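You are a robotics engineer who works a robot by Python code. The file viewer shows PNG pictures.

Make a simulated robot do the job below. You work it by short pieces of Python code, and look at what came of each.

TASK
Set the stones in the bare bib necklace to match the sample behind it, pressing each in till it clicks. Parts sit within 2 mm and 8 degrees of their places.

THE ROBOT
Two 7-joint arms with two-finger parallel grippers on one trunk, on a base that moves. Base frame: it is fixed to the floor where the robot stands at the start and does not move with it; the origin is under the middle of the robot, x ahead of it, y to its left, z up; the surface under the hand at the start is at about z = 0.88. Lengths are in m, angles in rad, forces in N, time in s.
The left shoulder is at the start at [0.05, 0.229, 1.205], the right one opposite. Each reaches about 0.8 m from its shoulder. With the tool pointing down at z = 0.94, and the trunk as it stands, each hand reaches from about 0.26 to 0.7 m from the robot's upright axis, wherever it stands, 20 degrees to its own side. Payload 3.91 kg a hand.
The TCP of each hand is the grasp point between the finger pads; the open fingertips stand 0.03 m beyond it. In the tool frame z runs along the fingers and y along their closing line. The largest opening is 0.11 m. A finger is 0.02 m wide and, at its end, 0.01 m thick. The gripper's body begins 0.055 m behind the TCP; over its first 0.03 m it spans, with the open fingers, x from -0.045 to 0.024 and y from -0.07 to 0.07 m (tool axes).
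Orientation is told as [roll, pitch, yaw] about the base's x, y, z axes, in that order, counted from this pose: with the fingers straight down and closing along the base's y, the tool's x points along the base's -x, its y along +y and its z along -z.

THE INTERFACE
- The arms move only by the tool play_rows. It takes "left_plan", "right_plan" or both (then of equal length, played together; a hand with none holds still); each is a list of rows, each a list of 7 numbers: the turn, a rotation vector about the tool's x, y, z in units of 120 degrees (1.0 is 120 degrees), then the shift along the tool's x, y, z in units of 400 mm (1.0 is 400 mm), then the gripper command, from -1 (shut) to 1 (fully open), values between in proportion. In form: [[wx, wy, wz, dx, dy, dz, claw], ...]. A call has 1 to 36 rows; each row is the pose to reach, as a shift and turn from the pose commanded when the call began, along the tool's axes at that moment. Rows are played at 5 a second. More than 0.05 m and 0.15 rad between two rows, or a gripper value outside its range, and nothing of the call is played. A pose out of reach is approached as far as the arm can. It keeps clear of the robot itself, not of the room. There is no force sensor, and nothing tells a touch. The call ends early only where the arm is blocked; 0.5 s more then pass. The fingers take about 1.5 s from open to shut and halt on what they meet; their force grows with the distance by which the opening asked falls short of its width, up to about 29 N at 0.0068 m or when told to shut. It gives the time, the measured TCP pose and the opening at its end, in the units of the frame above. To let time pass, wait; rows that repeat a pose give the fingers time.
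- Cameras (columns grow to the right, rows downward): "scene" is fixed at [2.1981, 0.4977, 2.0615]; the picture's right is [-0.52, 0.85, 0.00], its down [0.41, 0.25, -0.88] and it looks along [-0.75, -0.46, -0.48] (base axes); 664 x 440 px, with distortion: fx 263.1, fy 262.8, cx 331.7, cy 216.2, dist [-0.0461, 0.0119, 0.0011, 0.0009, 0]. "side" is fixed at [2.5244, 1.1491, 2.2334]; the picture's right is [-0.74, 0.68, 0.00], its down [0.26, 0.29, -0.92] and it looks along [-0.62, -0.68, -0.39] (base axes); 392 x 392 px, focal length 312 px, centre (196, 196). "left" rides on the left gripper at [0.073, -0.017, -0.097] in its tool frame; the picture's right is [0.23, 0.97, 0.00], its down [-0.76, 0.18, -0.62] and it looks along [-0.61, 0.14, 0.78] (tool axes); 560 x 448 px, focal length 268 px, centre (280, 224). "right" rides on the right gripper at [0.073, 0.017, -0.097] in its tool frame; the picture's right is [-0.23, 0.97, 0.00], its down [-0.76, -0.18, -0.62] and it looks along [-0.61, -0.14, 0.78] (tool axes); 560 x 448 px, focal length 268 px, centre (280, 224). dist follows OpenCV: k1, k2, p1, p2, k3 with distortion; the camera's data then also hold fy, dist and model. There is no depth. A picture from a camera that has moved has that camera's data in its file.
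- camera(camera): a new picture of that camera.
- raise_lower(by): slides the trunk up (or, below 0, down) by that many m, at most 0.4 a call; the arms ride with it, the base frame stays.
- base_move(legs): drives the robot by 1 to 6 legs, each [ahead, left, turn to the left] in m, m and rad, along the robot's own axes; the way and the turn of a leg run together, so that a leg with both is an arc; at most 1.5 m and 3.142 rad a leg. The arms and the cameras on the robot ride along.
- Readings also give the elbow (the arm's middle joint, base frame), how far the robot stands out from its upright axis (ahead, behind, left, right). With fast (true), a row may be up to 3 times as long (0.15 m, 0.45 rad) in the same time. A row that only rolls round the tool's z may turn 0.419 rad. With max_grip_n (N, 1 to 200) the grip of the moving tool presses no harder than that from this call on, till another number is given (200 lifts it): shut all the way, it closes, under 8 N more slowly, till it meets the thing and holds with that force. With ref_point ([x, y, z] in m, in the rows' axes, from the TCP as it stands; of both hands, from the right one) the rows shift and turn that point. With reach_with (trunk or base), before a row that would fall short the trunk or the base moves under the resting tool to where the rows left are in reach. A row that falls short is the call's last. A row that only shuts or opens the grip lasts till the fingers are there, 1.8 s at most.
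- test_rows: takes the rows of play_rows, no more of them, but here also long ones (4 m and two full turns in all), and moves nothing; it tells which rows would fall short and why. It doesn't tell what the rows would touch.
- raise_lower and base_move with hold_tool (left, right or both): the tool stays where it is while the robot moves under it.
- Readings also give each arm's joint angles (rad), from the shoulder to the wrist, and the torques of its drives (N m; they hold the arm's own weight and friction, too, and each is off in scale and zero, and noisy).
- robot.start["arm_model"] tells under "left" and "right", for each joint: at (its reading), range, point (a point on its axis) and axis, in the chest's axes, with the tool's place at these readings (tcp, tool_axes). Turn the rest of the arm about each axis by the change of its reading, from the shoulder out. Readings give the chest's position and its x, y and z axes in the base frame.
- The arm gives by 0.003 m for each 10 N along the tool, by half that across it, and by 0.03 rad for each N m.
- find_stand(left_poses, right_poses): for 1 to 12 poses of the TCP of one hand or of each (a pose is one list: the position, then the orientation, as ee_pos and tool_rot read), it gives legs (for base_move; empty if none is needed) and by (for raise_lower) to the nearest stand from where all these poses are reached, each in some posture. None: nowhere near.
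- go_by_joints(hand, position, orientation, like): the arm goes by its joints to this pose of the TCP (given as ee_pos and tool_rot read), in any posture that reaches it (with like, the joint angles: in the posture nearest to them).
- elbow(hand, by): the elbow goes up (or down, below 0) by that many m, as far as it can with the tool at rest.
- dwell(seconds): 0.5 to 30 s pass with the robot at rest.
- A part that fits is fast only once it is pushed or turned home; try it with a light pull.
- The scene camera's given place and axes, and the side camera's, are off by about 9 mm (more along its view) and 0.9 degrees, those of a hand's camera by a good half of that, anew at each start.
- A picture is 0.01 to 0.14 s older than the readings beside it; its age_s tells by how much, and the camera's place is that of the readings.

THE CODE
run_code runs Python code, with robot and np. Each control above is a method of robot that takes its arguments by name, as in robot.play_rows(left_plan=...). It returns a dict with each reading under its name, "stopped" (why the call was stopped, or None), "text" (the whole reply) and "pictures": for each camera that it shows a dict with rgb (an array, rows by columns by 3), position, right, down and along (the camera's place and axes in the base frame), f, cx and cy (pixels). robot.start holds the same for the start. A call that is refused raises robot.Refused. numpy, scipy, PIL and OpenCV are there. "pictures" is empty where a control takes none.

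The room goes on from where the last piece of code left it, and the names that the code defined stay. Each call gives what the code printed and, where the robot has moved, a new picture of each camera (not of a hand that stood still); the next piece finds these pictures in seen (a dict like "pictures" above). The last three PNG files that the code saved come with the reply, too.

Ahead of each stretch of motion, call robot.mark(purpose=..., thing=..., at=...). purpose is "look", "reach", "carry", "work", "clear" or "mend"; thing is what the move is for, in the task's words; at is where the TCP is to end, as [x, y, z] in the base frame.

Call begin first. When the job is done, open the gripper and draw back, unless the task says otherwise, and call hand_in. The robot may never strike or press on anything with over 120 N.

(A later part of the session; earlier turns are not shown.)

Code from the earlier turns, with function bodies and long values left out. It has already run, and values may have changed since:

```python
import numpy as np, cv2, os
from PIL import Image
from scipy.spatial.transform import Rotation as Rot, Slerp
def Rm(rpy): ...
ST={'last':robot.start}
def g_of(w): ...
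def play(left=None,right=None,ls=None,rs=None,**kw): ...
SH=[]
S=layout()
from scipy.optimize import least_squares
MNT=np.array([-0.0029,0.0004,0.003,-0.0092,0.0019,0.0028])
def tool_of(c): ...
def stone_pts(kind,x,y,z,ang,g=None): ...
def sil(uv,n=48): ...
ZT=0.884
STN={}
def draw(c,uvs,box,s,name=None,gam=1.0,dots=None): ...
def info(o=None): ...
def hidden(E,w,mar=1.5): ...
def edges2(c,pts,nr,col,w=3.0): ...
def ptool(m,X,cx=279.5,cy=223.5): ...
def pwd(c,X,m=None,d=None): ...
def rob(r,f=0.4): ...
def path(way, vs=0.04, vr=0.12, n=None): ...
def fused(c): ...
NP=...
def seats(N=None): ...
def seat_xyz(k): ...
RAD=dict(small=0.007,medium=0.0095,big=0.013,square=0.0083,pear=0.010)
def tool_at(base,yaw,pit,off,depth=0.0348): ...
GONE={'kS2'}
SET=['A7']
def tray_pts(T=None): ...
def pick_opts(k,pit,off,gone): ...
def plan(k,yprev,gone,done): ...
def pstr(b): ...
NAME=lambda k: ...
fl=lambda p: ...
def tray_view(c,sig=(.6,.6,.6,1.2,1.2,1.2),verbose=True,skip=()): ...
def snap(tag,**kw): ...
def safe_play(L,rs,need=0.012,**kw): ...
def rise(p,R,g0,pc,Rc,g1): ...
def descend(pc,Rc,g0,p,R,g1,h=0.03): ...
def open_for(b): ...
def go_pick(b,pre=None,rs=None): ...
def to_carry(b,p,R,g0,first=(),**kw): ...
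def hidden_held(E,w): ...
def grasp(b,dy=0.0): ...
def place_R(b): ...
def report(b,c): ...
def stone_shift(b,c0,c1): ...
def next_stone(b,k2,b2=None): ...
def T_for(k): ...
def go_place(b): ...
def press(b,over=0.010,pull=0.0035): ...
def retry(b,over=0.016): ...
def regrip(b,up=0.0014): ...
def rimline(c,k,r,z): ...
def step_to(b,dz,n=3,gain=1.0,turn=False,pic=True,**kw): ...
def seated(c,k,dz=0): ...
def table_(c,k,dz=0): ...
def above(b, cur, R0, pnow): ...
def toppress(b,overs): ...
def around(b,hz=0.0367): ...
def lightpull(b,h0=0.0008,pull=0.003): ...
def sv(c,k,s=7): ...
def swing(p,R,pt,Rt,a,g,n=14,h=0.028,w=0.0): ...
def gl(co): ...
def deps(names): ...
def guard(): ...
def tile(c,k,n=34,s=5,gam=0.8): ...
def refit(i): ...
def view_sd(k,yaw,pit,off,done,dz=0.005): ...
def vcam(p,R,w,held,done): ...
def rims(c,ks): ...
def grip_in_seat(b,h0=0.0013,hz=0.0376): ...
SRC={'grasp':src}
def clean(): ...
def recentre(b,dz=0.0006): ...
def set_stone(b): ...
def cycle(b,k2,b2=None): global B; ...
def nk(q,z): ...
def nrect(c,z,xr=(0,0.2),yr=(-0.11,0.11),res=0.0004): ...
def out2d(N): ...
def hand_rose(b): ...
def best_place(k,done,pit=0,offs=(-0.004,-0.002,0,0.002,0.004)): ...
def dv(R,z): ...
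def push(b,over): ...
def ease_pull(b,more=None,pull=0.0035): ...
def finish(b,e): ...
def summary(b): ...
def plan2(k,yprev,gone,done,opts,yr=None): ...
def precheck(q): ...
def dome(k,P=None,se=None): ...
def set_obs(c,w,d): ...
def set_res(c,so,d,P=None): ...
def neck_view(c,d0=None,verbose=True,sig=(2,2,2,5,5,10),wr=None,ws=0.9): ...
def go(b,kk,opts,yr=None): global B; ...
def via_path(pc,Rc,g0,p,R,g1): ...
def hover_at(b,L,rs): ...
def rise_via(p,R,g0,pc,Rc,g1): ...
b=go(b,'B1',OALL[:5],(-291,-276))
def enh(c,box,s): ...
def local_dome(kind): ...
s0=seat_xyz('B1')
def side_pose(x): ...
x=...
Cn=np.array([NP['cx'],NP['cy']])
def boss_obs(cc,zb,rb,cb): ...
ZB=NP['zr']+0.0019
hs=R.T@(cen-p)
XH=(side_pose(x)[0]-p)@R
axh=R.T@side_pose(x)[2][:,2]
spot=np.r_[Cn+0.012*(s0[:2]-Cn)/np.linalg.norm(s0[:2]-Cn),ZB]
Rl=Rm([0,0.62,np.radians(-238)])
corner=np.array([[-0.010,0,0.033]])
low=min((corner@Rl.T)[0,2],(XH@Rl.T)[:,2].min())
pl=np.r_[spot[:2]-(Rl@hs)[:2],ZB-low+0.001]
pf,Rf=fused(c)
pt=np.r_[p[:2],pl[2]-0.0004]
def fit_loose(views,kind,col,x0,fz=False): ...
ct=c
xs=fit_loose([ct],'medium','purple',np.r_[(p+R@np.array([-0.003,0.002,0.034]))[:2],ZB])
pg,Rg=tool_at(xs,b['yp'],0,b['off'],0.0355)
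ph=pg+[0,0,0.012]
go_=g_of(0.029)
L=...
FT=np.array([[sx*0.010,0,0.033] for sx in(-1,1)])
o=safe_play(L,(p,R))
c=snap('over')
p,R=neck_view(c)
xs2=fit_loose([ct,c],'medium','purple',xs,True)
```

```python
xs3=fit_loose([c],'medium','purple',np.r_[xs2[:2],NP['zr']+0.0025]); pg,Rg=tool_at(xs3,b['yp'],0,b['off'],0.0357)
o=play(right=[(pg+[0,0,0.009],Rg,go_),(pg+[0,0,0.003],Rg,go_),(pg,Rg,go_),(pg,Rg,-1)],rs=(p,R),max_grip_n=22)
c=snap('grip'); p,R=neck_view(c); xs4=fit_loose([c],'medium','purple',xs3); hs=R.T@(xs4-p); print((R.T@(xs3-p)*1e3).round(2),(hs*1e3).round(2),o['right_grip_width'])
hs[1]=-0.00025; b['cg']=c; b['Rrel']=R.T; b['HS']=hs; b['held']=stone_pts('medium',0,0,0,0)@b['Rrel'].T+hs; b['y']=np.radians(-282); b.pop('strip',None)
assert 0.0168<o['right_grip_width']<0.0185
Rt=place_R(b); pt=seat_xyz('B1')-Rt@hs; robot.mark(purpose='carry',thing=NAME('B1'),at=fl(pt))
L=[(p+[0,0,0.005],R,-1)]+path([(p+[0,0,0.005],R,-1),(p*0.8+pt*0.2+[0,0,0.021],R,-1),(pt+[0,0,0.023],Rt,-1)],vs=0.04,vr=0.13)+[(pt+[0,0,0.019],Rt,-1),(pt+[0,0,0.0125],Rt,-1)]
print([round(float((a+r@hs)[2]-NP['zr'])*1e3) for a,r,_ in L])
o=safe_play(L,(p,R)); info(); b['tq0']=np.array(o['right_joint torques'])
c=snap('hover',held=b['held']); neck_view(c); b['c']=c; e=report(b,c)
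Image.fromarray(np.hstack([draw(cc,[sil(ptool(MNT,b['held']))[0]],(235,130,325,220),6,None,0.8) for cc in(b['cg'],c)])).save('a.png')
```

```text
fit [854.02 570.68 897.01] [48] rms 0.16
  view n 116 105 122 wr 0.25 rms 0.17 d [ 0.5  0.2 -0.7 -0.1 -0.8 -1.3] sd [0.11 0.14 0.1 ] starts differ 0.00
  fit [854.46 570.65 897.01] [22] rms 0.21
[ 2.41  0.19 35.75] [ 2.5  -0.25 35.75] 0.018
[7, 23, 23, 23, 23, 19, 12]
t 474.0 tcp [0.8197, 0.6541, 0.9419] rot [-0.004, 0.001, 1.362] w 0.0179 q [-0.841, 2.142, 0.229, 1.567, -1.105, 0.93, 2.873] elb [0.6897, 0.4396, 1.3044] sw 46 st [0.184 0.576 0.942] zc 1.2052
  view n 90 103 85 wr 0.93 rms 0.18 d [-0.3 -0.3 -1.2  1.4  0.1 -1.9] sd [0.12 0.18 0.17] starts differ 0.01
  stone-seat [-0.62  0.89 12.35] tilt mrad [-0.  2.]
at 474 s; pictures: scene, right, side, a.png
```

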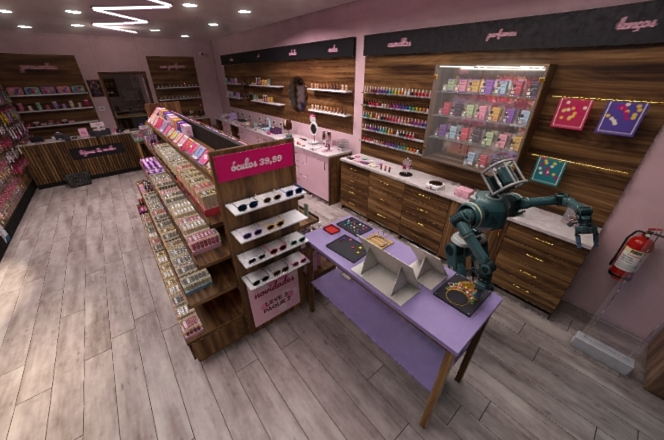

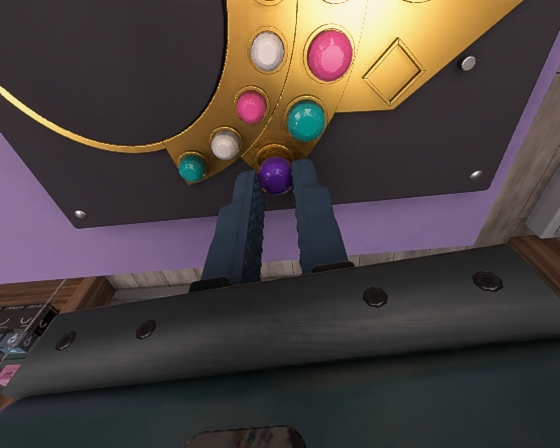

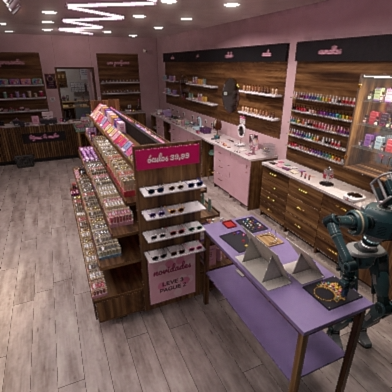

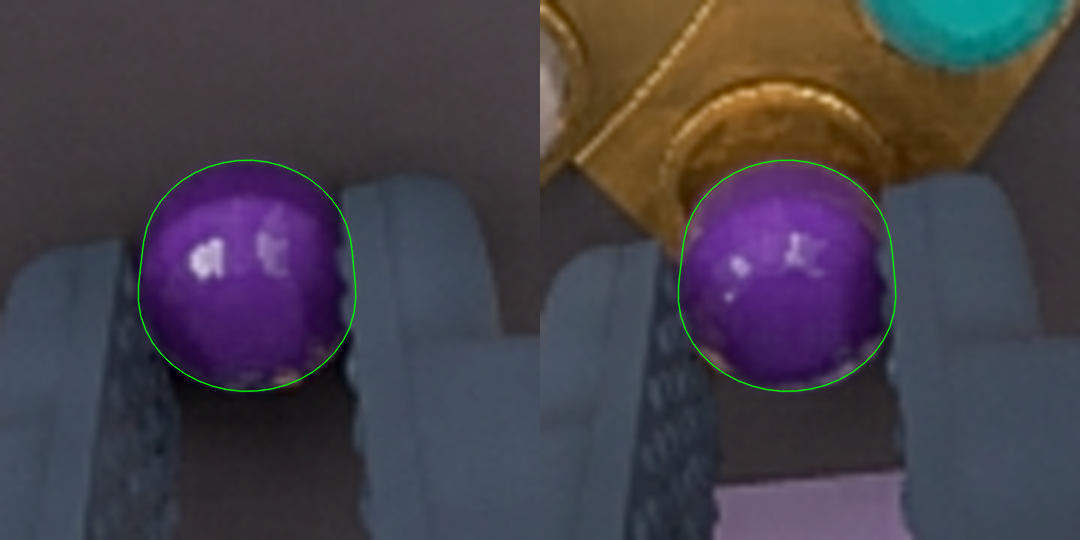

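```python
step_to0=step_to
def held_ok(b): assert ST['last']['right_grip_width']>2*RAD[S[b['k']]['kind']]-0.0035,'stone lost'
def step_to(b,dz,**kw):
    held_ok(b); return step_to0(b,dz,**kw)
def finish(b,e):
    rot=S[b['k']]['kind'] in('square','pear')
    if np.hypot(*e[:2])>1.2 or e[2]>9.5 or rot: e=step_to(b,0.0042,gain=0.85,turn=rot,pic=False)
    if e[2]>8.5: b['ok']=False; print('  BLOCKED'); summary(b); return
    e=step_to(b,0.0006,gain=0.85,pic=False); held_ok(b)
    if 3.2>e[2]>=1.95 and np.hypot(*e[:2])>0.35: e=recentre(b)
    if e[2]<2.1 and np.hypot(*e[:2])<0.7: push(b,0.0085); ease_pull(b)
    else: b['ok']=False; print('  NOT IN THE SEAT')
    summary(b)
guard(); finish(b,e)
```

```text
view n 86 96 84 wr 1.00 rms 0.19 d [ 0.4  0.2  0.7  0.6 -2.3 -1.3] sd [0.1  0.16 0.17] starts differ 0.01
  stone-seat [-0.39 -0.2   3.96] tilt mrad [-0.  2.] 
  force [-0. -0. -0.]
  view n 87 94 86 wr 0.96 rms 0.19 d [ 0.5 -0.4 -1.   0.9 -2.4  1.5] sd [0.09 0.15 0.17] starts differ 0.00
  stone-seat [ 0.46 -0.25  1.61] tilt mrad [ 0. -1.] 
  force [-2.2  0.2  4.9]
  stone-seat [0.03 0.07 0.51] tilt mrad [-1.  0.] 
  peak: sank 1.10 slip px 0.0 (0.99) force [-2.1 -2.6 17.3] w 0.0177
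  stone-seat [0.01 0.05 0.54] tilt mrad [-2. -2.] 
  stone-seat [ 0.   -0.18  0.6 ] tilt mrad [ 6. 18.] 
  PULL: hand rose 2.4, stone against necklace -0.14 mm; slip px -0.2 (0.99) necklace tilt [-16.  -1.  -2.] w 0.0185
  holds
at 479 s; pictures: scene, right, side, s.png
```

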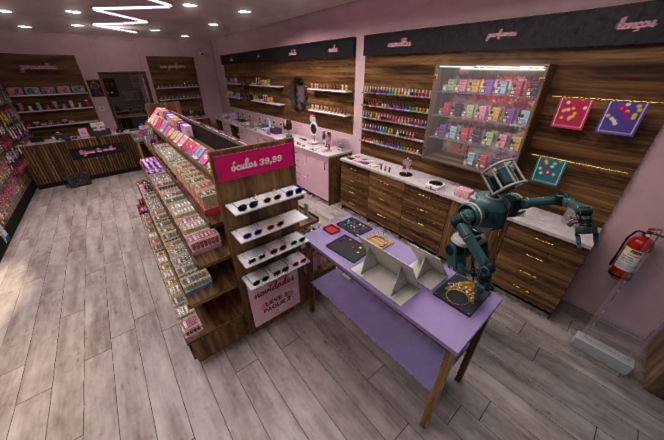

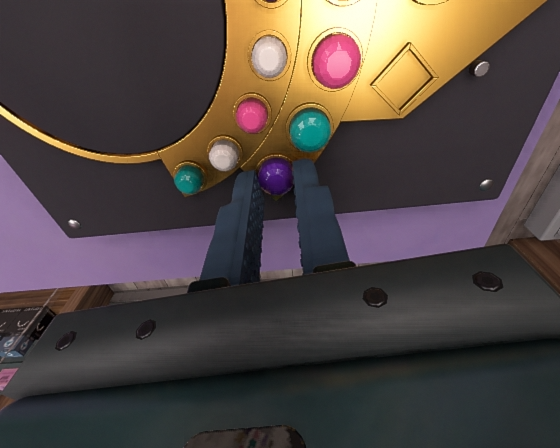

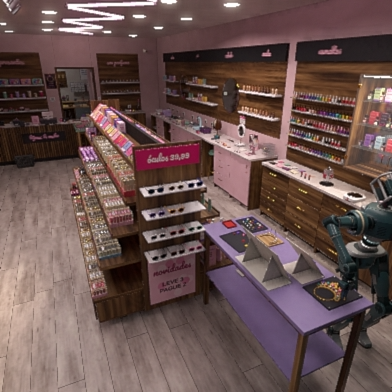

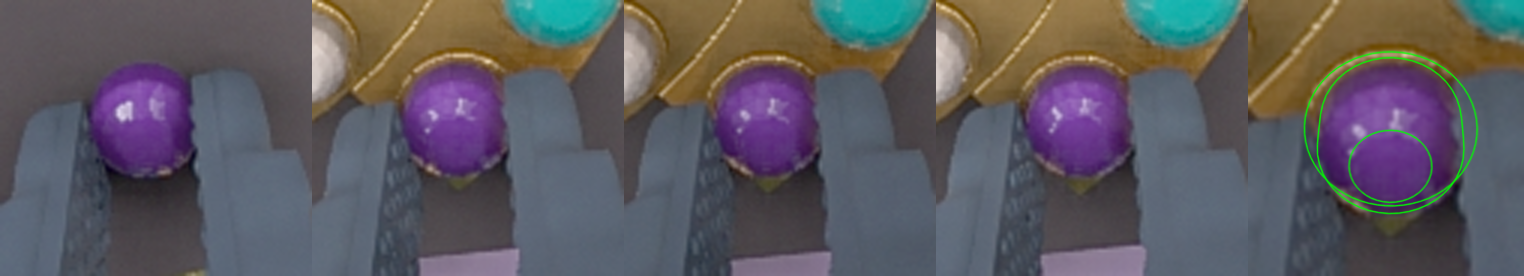

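```python
SRC['grasp']=SRC['grasp'].replace('max_grip_n=200','max_grip_n=22').replace('-0.0016))<0.0015','-0.0013))<0.0015'); exec(SRC['grasp']); DEPTH=0.0348
guard(); q=plan2('C1',b['y'],GONE,SET+['B1'],[(0,-0.002),(0,0),(0,0.002)],(-280,-150)); assert precheck(q),pstr(q)
B=q; clean(); bprev=b; b=q; next_stone(bprev,'C1',q); os.remove('c.png')
```

```text
precheck: q [-0.69  2.43 -0.14  1.85 -0.84  0.58  2.19] err 0.0002 hand 0.095 arm 0.172 drive (np.float64(0.067), np.float64(0.188), np.float64(-0.339))
necklace shift mm [1.1 1. ] yaw mrad 4.2 tip [0.9 0.3]
C1 sq1 pit 0.00 off -2.0 | pick yaw -270 finger 30.7 stand 21 seen 2 | place yaw -243 finger 7.6 stand 93
  view n 0 234 191 wr 0.93 rms 0.16 d [-0.9  0.1 -1.2  0.2 -5.  -3.3] sd [0.5  0.69 0.47] starts differ 0.03
  via [0.021 0.02  0.    0.04 ] [182, 154, 122, 93, 60, 39, 35, 23, 21, 21]
t 487.3 tcp [0.7743, -0.1466, 0.9312] rot [0.0, 0.002, 1.567] w 0.0257 q [0.236, 1.698, -0.665, 1.454, -1.386, 1.164, 2.304] elb [0.555, -0.3133, 1.2341] sw 67 st [ 0.084 -0.048  0.943] zc 1.2057
  tray view ['sq1', 'rM', 'gS', 'sq2'] 40 rms 0.39 d [-2.2 -0.7  0.4  0.5  0.7  1.1] sd [0.09 0.12 0.13]
  stone in tool [-2.07 -0.27 47.36] wanted [-2.  -0.  46.5]
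at 487 s; pictures: scene, right, left, side, a.png
```

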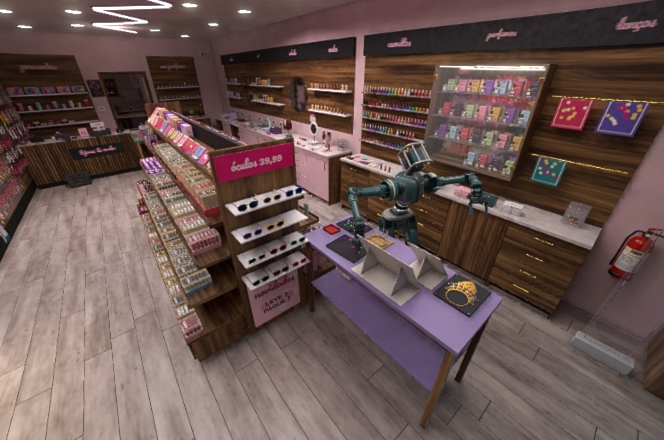

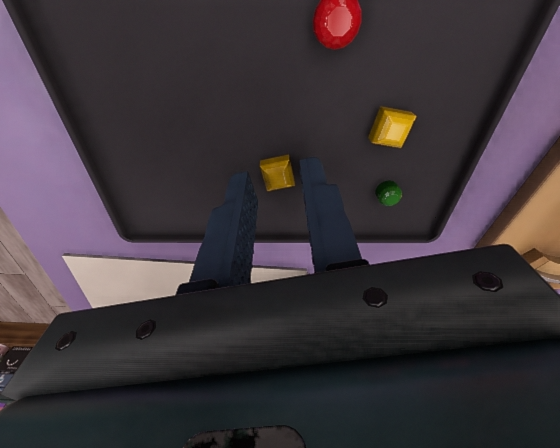

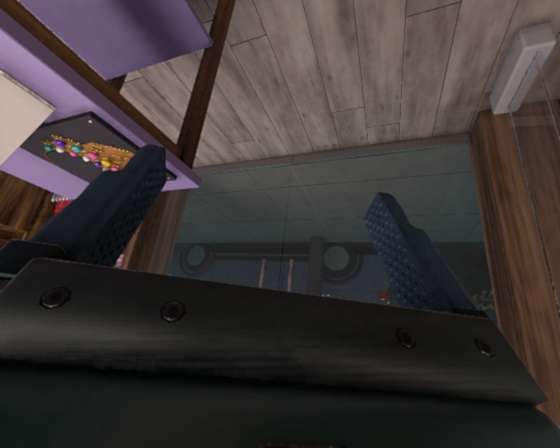

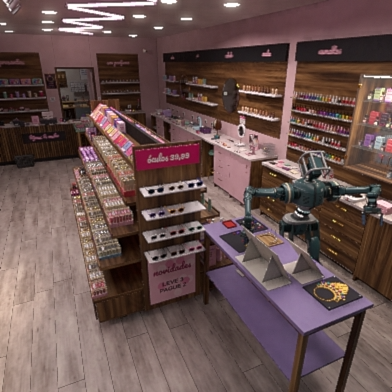

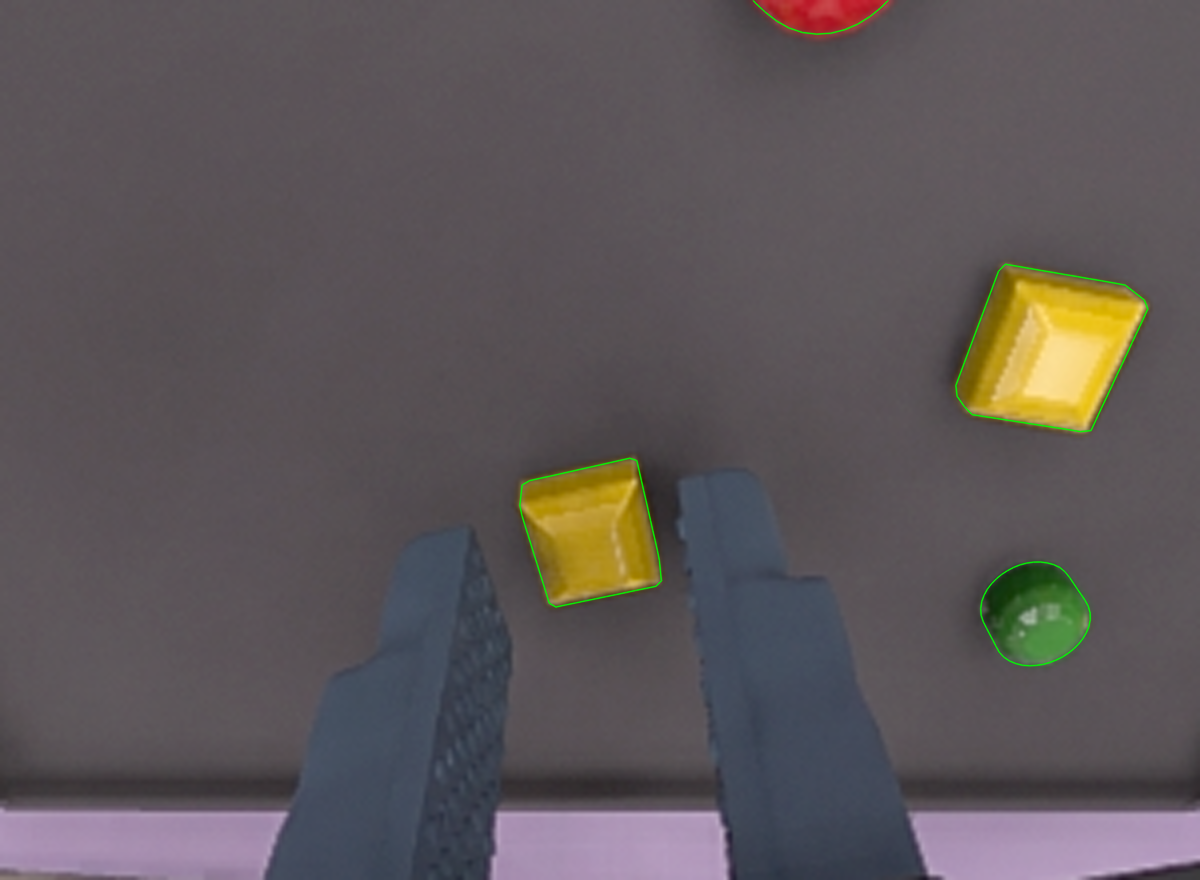

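```python
clean(); grasp(b); e=go_place(b); c=b['c']
def seatline(c,k,grow=0,z=None):
    pc,ang=seats()[k]; r=NP['r_square']+grow; q=r*np.array([[1,1],[-1,1],[-1,-1],[1,-1.]]); cs,sn=np.cos(ang),np.sin(ang)
    return pwd(c,np.c_[q@np.array([[cs,sn],[-sn,cs]])+pc,np.full(4,NP['z'] if z is None else z)])
clean(); Image.fromarray(np.hstack([draw(b['cg'],[sil(ptool(MNT,b['held']))[0]],(235,135,325,225),7,None,0.7),draw(c,[sil(ptool(MNT,b['held']))[0],seatline(c,'C1'),seatline(c,'C1',NP['wall'])],(235,135,325,225),7,None,0.7)])).save('a.png')
```

```text
local [ 0.12 -0.19]
  tray view ['rM', 'gS', 'sq2'] 30 rms 0.34 d [-0.4 -0.8  0.1  0.4  0.9  0.3] sd [0.09 0.12 0.15]
  width 0.0157 by map [-2.42 -0.11 35.09]
  square turned by the pads 0.4 deg
  by outline [-2.4  -0.2  35.09] 24
  via [0.022 0.02  0.    0.04 ] [21, 22, 32, 37, 49, 79, 104, 130, 158, 185, 201]
t 497.0 tcp [0.7521, 0.6317, 0.9373] rot [0.0, -0.001, 2.035] w 0.0157 q [-0.733, 2.04, 0.215, 1.843, -1.339, 0.946, 2.468] elb [0.6828, 0.3948, 1.2967] sw 54 st [0.181 0.562 0.938] zc 1.2052
  view n 183 63 112 wr 0.66 rms 0.19 d [ 0.3 -0.  -0.7  2.2  0.6 -1.2] sd [0.11 0.14 0.13] starts differ 0.01
  stone-seat [0.48 0.9  6.35] tilt mrad [ 3. -3.]  turn -0.1 deg
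at 497 s; pictures: scene, right, left, side, a.png
```

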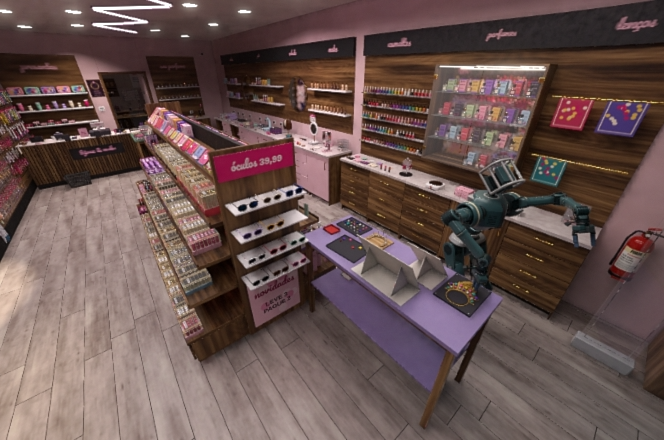

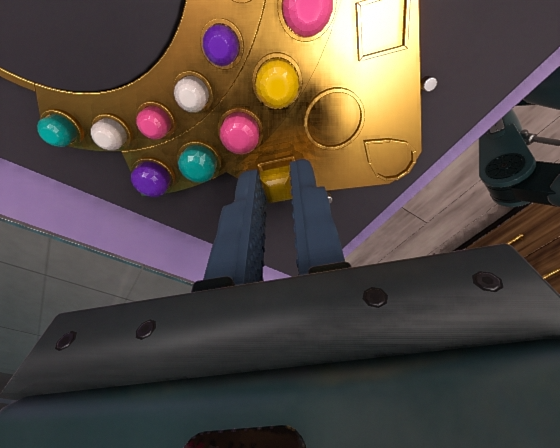

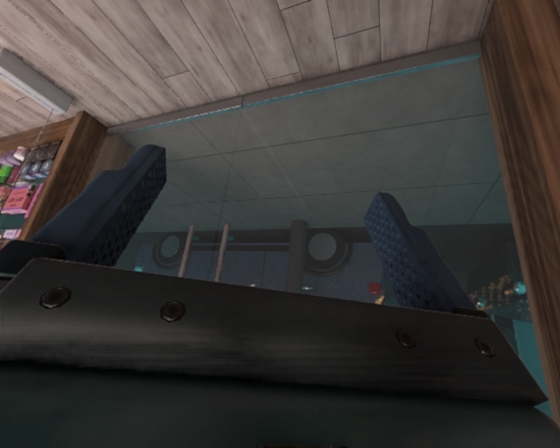

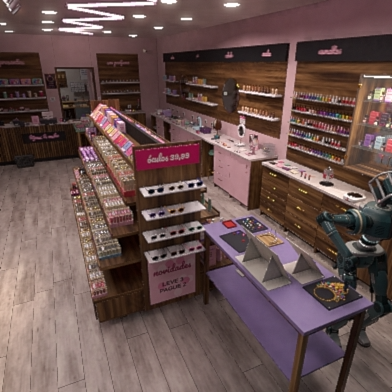

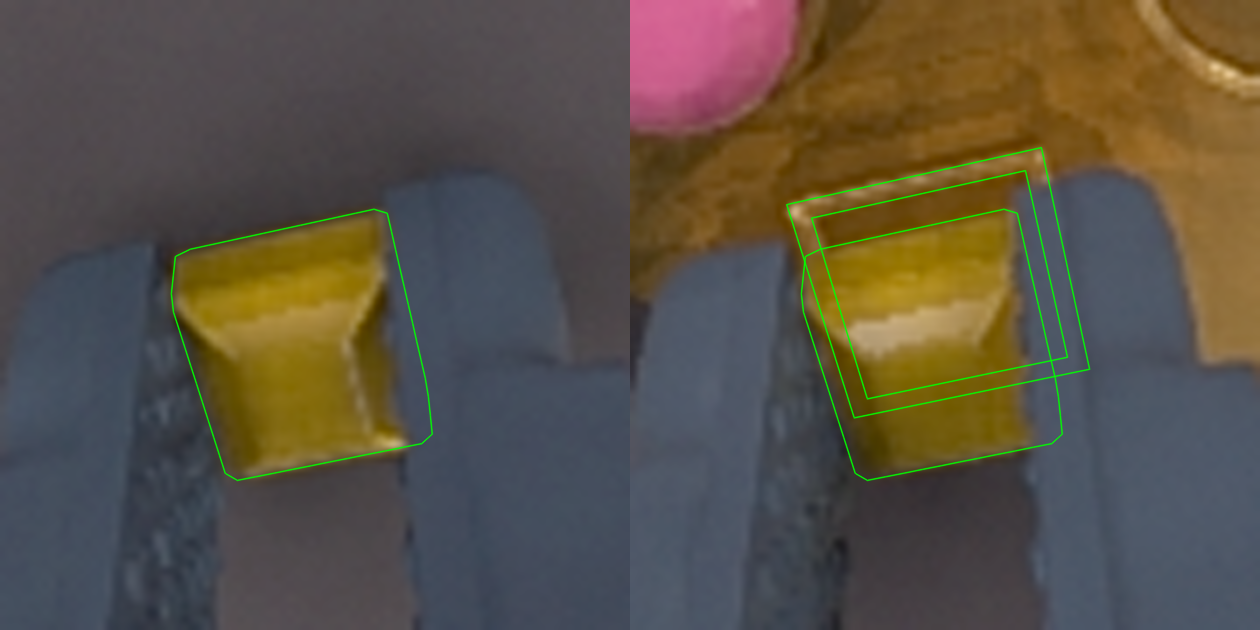

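```python
def tile(c,k,n=34,s=5,gam=0.8):
    u=pwd(c,(seat_xyz(k)+[0,0,0.005])[None])[0]; x0,y0=int(u[0])-n,int(u[1])-n
    cc=dict(c); cc['rgb']=np.pad(c['rgb'],((80,80),(80,80),(0,0)))
    return draw(cc,[x+80 for x in(seated(c,k),table_(c,k))],(x0+80,y0+80,x0+80+2*n,y0+80+2*n),s,None,gam)
guard(); finish(b,e)
```

```text
view n 169 61 114 wr 0.67 rms 0.20 d [ 0.  -0.2  0.   1.4  1.3 -0.8] sd [0.1  0.13 0.13] starts differ 0.01
  stone-seat [0.67 0.16 4.45] tilt mrad [ 3. -3.]  turn -0.1 deg
  force [-0. -0. -0.]
  view n 177 60 114 wr 0.66 rms 0.20 d [-0.1 -0.2 -0.9  1.   2.1  0.6] sd [0.1  0.12 0.12] starts differ 0.01
  stone-seat [ 0.58 -0.29  1.53] tilt mrad [ 3. -4.]  turn 0.0 deg
  force [-1.3  1.6  0.7]
  stone-seat [ 0.15 -0.14  0.49] tilt mrad [ 1. -3.]  turn 0.1 deg
  peak: sank 0.73 slip px 0.3 (0.99) force [-2.9  0.2 15.1] w 0.0157
  stone-seat [ 0.15 -0.13  0.5 ] tilt mrad [ 3. -2.]  turn 0.0 deg
  stone-seat [ 0.15 -0.2   0.6 ] tilt mrad [-3. 12.]  turn -0.0 deg
  PULL: hand rose 3.4, stone against necklace 0.21 mm; slip px 0.1 (0.98) necklace tilt [-14.  -6.  -1.] w 0.0163
  holds
at 502 s; pictures: scene, side, s.png
```

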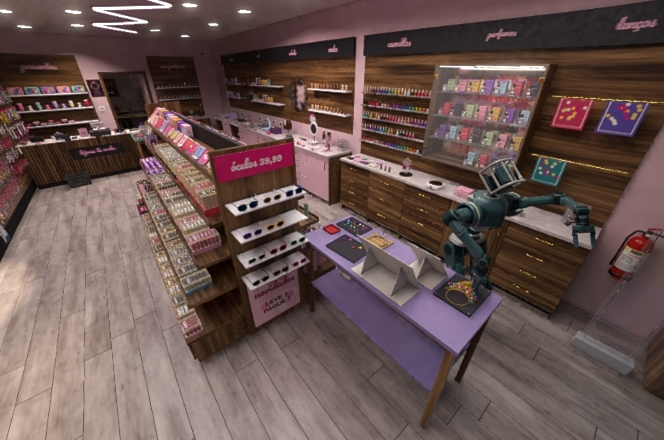

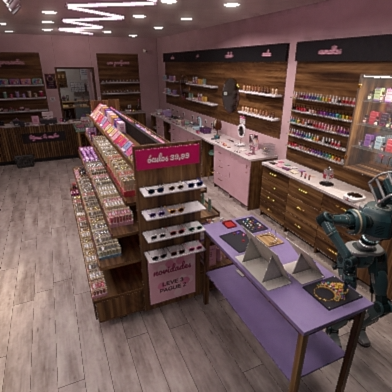

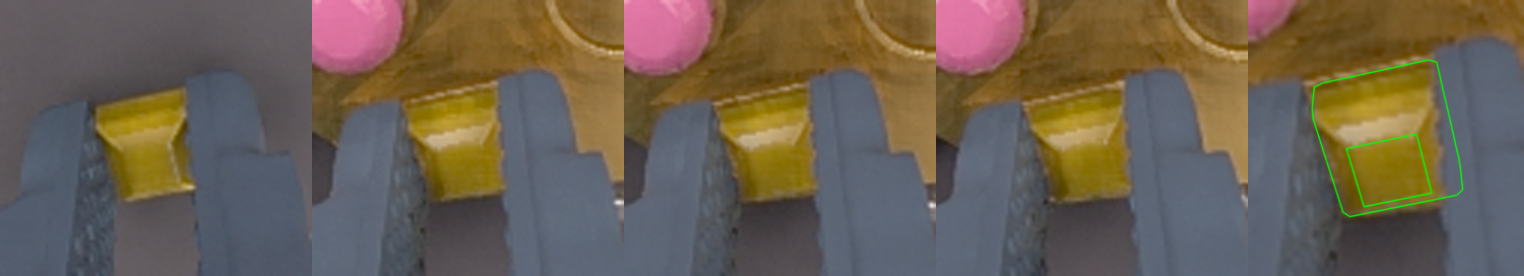

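```python
def go(bp,kk,opts,yr=None):
    global B,b
    guard(); q=plan2(kk,bp['y'],GONE,SET+[bp['k']],opts,yr); assert precheck(q),pstr(q)
    B=b=q; next_stone(bp,kk,q); grasp(q); set_stone(q); return q
b=go(b,'C2',[(0,-0.002),(0,0),(0,0.002)],(-280,-100))
```

```text
precheck: q [-0.54  2.27 -0.2   1.98 -1.12  0.64  1.05] err 0.0002 hand 0.079 arm 0.149 drive (np.float64(0.112), np.float64(0.215), np.float64(-0.406))
necklace shift mm [0.9 1.1] yaw mrad 4.7 tip [0.6 0.3]
C2 big pit 0.00 off 0.0 | pick yaw -239 finger 7.2 stand 209 seen 3 | place yaw -168 finger 9.0 stand 76
  view n 0 150 156 wr 1.00 rms 0.16 d [ 0.2  0.3 -0.4  1.4 -2.9 -1.1] sd [0.61 0.86 0.58] starts differ 0.01
t 510.6 tcp [0.6654, -0.3234, 0.9316] rot [0.004, -0.001, 2.115] w 0.036 q [0.538, 1.873, -1.199, 1.412, -1.154, 1.016, 1.449] elb [0.4219, -0.4126, 1.2748] sw 52 st [-0.018 -0.117  0.947] zc 1.2055
  tray view ['rM', 'rS', 'big'] 19 rms 0.36 d [ 0.4 -1.   1.5  0.4 -0.3  0.4] sd [0.1  0.13 0.25]
  stone in tool [-0.5  -0.26 47.66] wanted [ 0.   0.  46.5]
  local [-0.12  0.1 ]
  tray view ['rS'] 16 rms 0.30 d [ 0.2 -0.3  1.  -0.1 -0.2  0.1] sd [0.11 0.16 0.37]
  width 0.0244 by map [-0.4  -0.28 34.15]
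  by outline [-0.37 -0.2  34.15] 34
t 521.7 tcp [0.7311, 0.5968, 0.9369] rot [-0.001, 0.001, -2.937] w 0.0244 q [0.117, 1.381, -0.257, 1.972, -1.798, 1.518, 1.176] elb [0.6568, 0.3056, 1.1489] sw 95 st [0.181 0.558 0.94 ] zc 1.2071
  view n 80 73 137 wr 0.67 rms 0.18 d [ 1.5  1.7 -0.5  0.2  2.7 -0.8] sd [0.12 0.12 0.13] starts differ 0.01
  stone-seat [-0.16  0.55  6.72] tilt mrad [2. 3.] 
  view n 72 76 139 wr 0.64 rms 0.17 d [ 2.1  1.  -1.4  0.4  3.1  0.2] sd [0.1  0.11 0.12] starts differ 0.01
  stone-seat [0.58 0.03 1.42] tilt mrad [3. 3.] 
  force [-2.3 -1.2  3. ]
  stone-seat [0.02 0.21 0.41] tilt mrad [-1.  2.] 
  peak: sank 1.01 slip px 0.0 (1.00) force [-3.8 -2.8 17.7] w 0.0244
  stone-seat [0.04 0.18 0.42] tilt mrad [1. 4.] 
  stone-seat [0.1  0.19 0.4 ] tilt mrad [-15.   2.] 
  PULL: hand rose 2.0, stone against necklace 0.09 mm; slip px 0.1 (0.99) necklace tilt [  2. -17.  -3.] w 0.0251
  holds
at 525 s; pictures: scene, right, left, side, s.png
```

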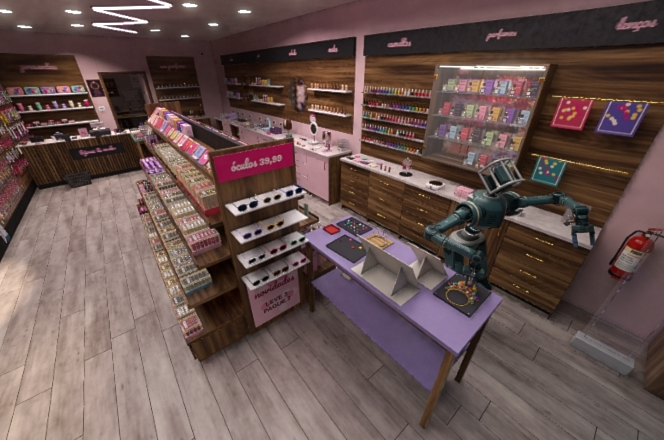

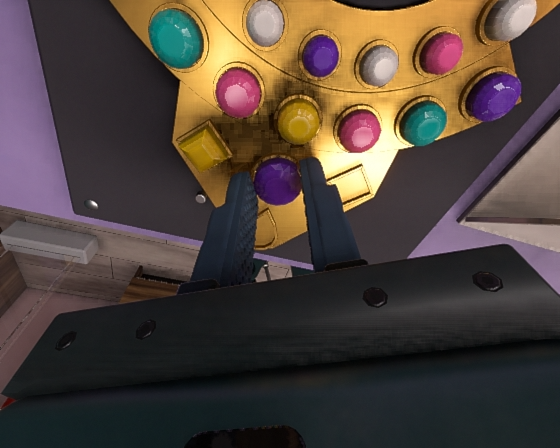

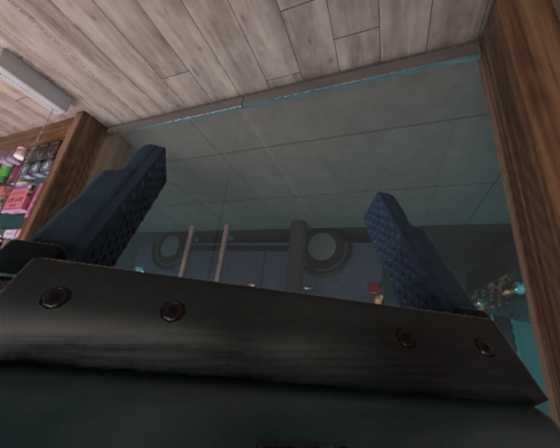

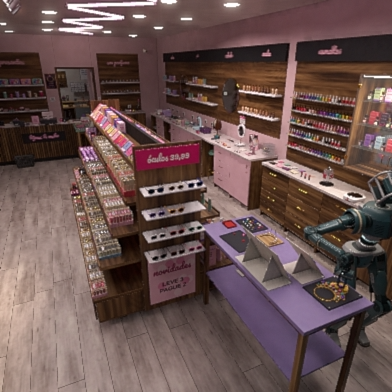

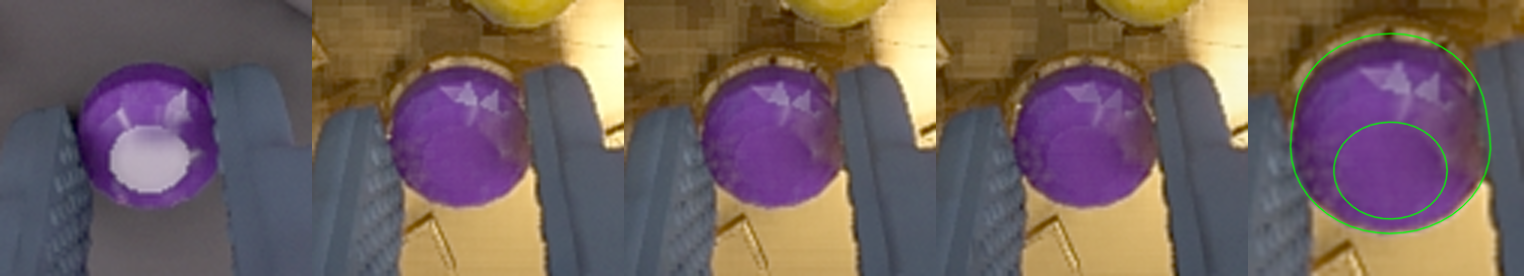

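```python
b=go(b,'C3',[(0,-0.002),(0,0),(0,0.002)],(-280,-100))
```

```text
precheck: q [-0.38  2.22 -0.38  2.06 -1.21  0.63  0.77] err 0.0001 hand 0.040 arm 0.120 drive (np.float64(0.104), np.float64(0.212), np.float64(-0.403))
necklace shift mm [0.4 1. ] yaw mrad 5.2 tip [0.1 0.1]
C3 sq2 pit 0.00 off 2.0 | pick yaw -202 finger 10.2 stand 59 seen 2 | place yaw -153 finger 7.1 stand 36
  view n 0 93 134 wr 1.00 rms 0.15 d [-0.7  0.3 -1.4  2.1  0.1 -2.7] sd [0.85 0.91 0.55] starts differ 0.03
t 534.2 tcp [0.7095, -0.1576, 0.9305] rot [0.001, -0.006, 2.752] w 0.0273 q [0.48, 1.759, -0.986, 1.443, -1.314, 1.112, 1.021] elb [0.4805, -0.3, 1.2498] sw 62 st [ 0.02  -0.023  0.95 ] zc 1.2078
  tray view ['rM', 'sq2'] 32 rms 0.34 d [ 0.4 -1.2  0.7  0.  -0.1  0.8] sd [0.12 0.1  0.19]
  stone in tool [ 1.84 -1.8  47.04] wanted [ 2.  -0.  46.5]
  local [ 0.29 -0.15]
  tray view ['rM'] 31 rms 0.29 d [ 0.5 -0.6  0.9 -0.3  0.2 -0.1] sd [0.13 0.1  0.17]
  width 0.0159 by map [ 1.72  1.07 33.93]
  square turned by the pads -0.0 deg
  by outline [ 1.73 -0.2  33.93] 26
t 544.5 tcp [0.7253, 0.557, 0.9364] rot [-0.001, 0.002, -2.681] w 0.0159 q [0.387, 1.742, -0.791, 2.039, -1.607, 1.141, 0.871] elb [0.6406, 0.2978, 1.2509] sw 69 st [0.174 0.567 0.953] zc 1.2095
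  view n 52 71 132 wr 0.30 rms 0.17 d [-0.2  1.9 -0.1 -2.3  2.5 -2.5] sd [0.13 0.14 0.14] starts differ 0.00
  stone-seat [0.77 1.89 5.66] tilt mrad [7. 1.]  turn -0.2 deg
  view n 59 66 128 wr 0.34 rms 0.17 d [-0.8  0.9 -1.  -2.4  1.1 -1.3] sd [0.13 0.14 0.14] starts differ 0.01
  stone-seat [-0.77 -0.02  4.81] tilt mrad [7. 1.]  turn 0.3 deg
  force [-0. -0. -0.]
  view n 52 67 134 wr 0.28 rms 0.17 d [ 0.   1.7 -1.8 -1.6  1.5 -1.8] sd [0.11 0.13 0.14] starts differ 0.01
  stone-seat [-0.06  0.33  1.31] tilt mrad [ 7. -0.]  turn 0.3 deg
  force [ 1.9  0.2 -0.1]
  stone-seat [0.18 0.13 0.39] tilt mrad [1. 1.]  turn 0.3 deg
  peak: sank 0.50 slip px 0.4 (0.96) force [-2.1 -2.2 19.7] w 0.0159
  stone-seat [0.17 0.12 0.39] tilt mrad [4. 1.]  turn 0.3 deg
  stone-seat [0.22 0.21 0.52] tilt mrad [-6. -6.]  turn 0.3 deg
  PULL: hand rose 2.9, stone against necklace 0.13 mm; slip px 0.0 (0.99) necklace tilt [  8. -12.  -2.] w 0.0165
  holds
at 549 s; pictures: scene, right, left, side, s.png
```

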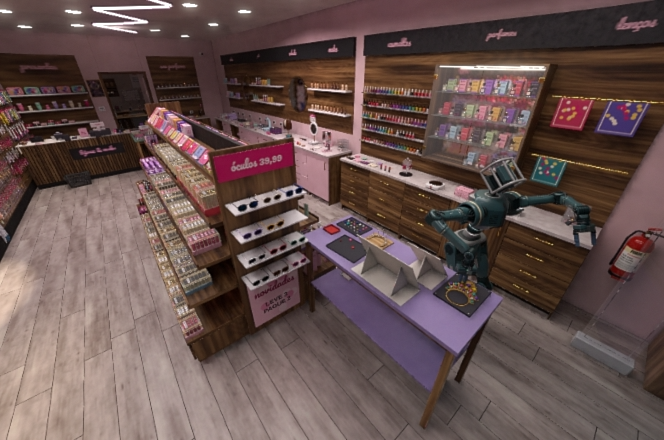

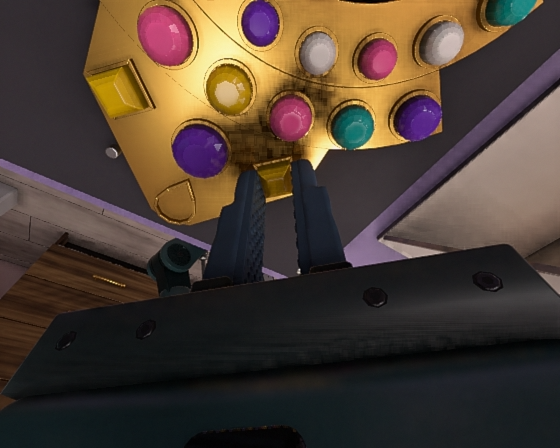

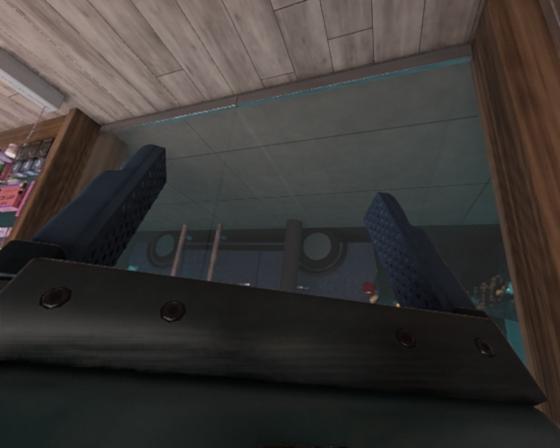

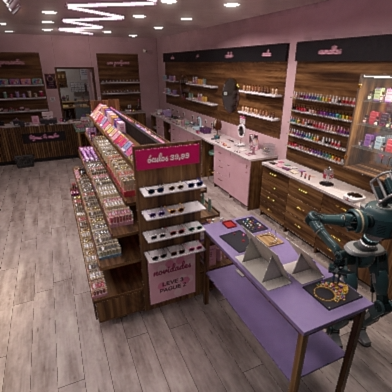

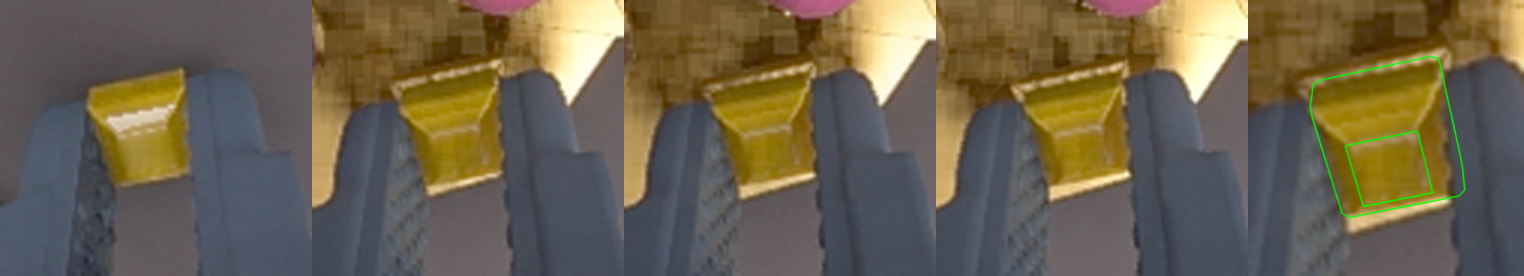

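```python
cand=[]
for i,cc in enumerate(SH):
    if cc['h']!='right' or 'd' not in cc or tool_of(cc)[0][1]<0.4 or cc['tag'] not in('hover','eased','carry','near'): continue
    X=nk([[0.158,0],[0.195,0],[0.178,0.012],[0.178,-0.012]],NP['z']); uv=pwd(cc,X)
    if not hidden(uv,cc['w'],4).any(): cand.append((round(float(np.linalg.norm(uv[0]-uv[1])*np.linalg.norm(uv[2]-uv[3]))),i,cc['tag']))
cand.sort(reverse=True); print(cand[:30])
pick=[]
for a_,i,t_ in cand:
    if all(abs(i-j)>6 for j in pick): pick.append(i)
pick=pick[:6]; print(pick); PV=[refit(i) for i in pick]
ims=[nrect(cc,NP['z'],(0.155,0.2),(-0.018,0.018),0.0001) for cc in PV]
for im in ims:
    for x_ in range(0,450,50): im[x_,::6]=(0,255,255)
    for y_ in range(30,360,50): im[::6,y_]=(0,255,255)
clean(); Image.fromarray(np.vstack([np.hstack(ims[:3]),np.hstack(ims[3:6])])).save('a.png')
sp_=STN['pear']; print(sp_); cand=[]
for i,cc in enumerate(SH):
    if cc['h']!='right' or 'd' not in cc or tool_of(cc)[0][1]>0.2 or cc['tag'] not in('hover','grip'): continue
    X=stone_pts('pear',sp_['x'],sp_['y'],ZT,sp_['ang'])
    if ((X-cc['position'])@cc['along']).min()<0.03: continue
    uv=pwd(cc,X); pts,nr=sil(uv,32)
    if (~hidden(pts+3*nr,cc['w'],2)).mean()>0.8: cand.append((int(cv2.contourArea(pts.astype(np.float32))),i))
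cand.sort(reverse=True); print(cand); PT=[SH[i] for _,i in cand[:8]]
def ptile(cc,X,n=45,s=4):
    uv=pwd(cc,X); u=uv.mean(0).astype(int); c2=dict(cc); c2['rgb']=np.pad(cc['rgb'],((80,80),(80,80),(0,0)))
    return draw(c2,[sil(uv,64)[0]+80],(u[0]-n+80,u[1]-n+80,u[0]+n+80,u[1]+n+80),s,None,0.9)
ims=[ptile(cc,stone_pts('pear',sp_['x'],sp_['y'],ZT,sp_['ang'])) for cc in PT]
while len(ims)%4: ims.append(ims[0]*0)
Image.fromarray(np.vstack([np.hstack(ims[i:i+4]) for i in range(0,len(ims),4)])).save('b.png')
```

```text
[(6492, 40, 'eased'), (6435, 39, 'near'), (5932, 38, 'near'), (5525, 37, 'hover'), (5482, 257, 'eased'), (5339, 255, 'near'), (5204, 254, 'near'), (4645, 253, 'hover'), (3025, 244, 'eased'), (3015, 242, 'near'), (2947, 294, 'eased'), (2934, 241, 'near'), (2907, 292, 'near'), (2853, 291, 'near'), (2829, 290, 'hover'), (2820, 240, 'hover'), (2618, 51, 'eased'), (2616, 50, 'near'), (2434, 49, 'hover'), (2213, 319, 'eased'), (2192, 317, 'near'), (2160, 316, 'near'), (2085, 315, 'hover'), (1712, 65, 'near'), (1706, 62, 'eased'), (1705, 61, 'near'), (1697, 70, 'eased'), (1693, 66, 'eased'), (1645, 64, 'hover'), (1625, 60, 'hover')]
[40, 257, 244, 294, 51, 319]
{'kind': 'pear', 'col': 'pink', 'x': np.float64(0.652355947960856), 'y': np.float64(-0.27184556962053297), 'ang': np.float64(0.6070366970304144)}
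[(2443, 208), (2057, 207), (1939, 237), (1846, 311), (1724, 129), (1676, 236), (1506, 127), (1328, 56), (1326, 76), (1268, 75), (1164, 34), (1047, 33), (849, 299)]
at 549 s; pictures: a.png, b.png
```

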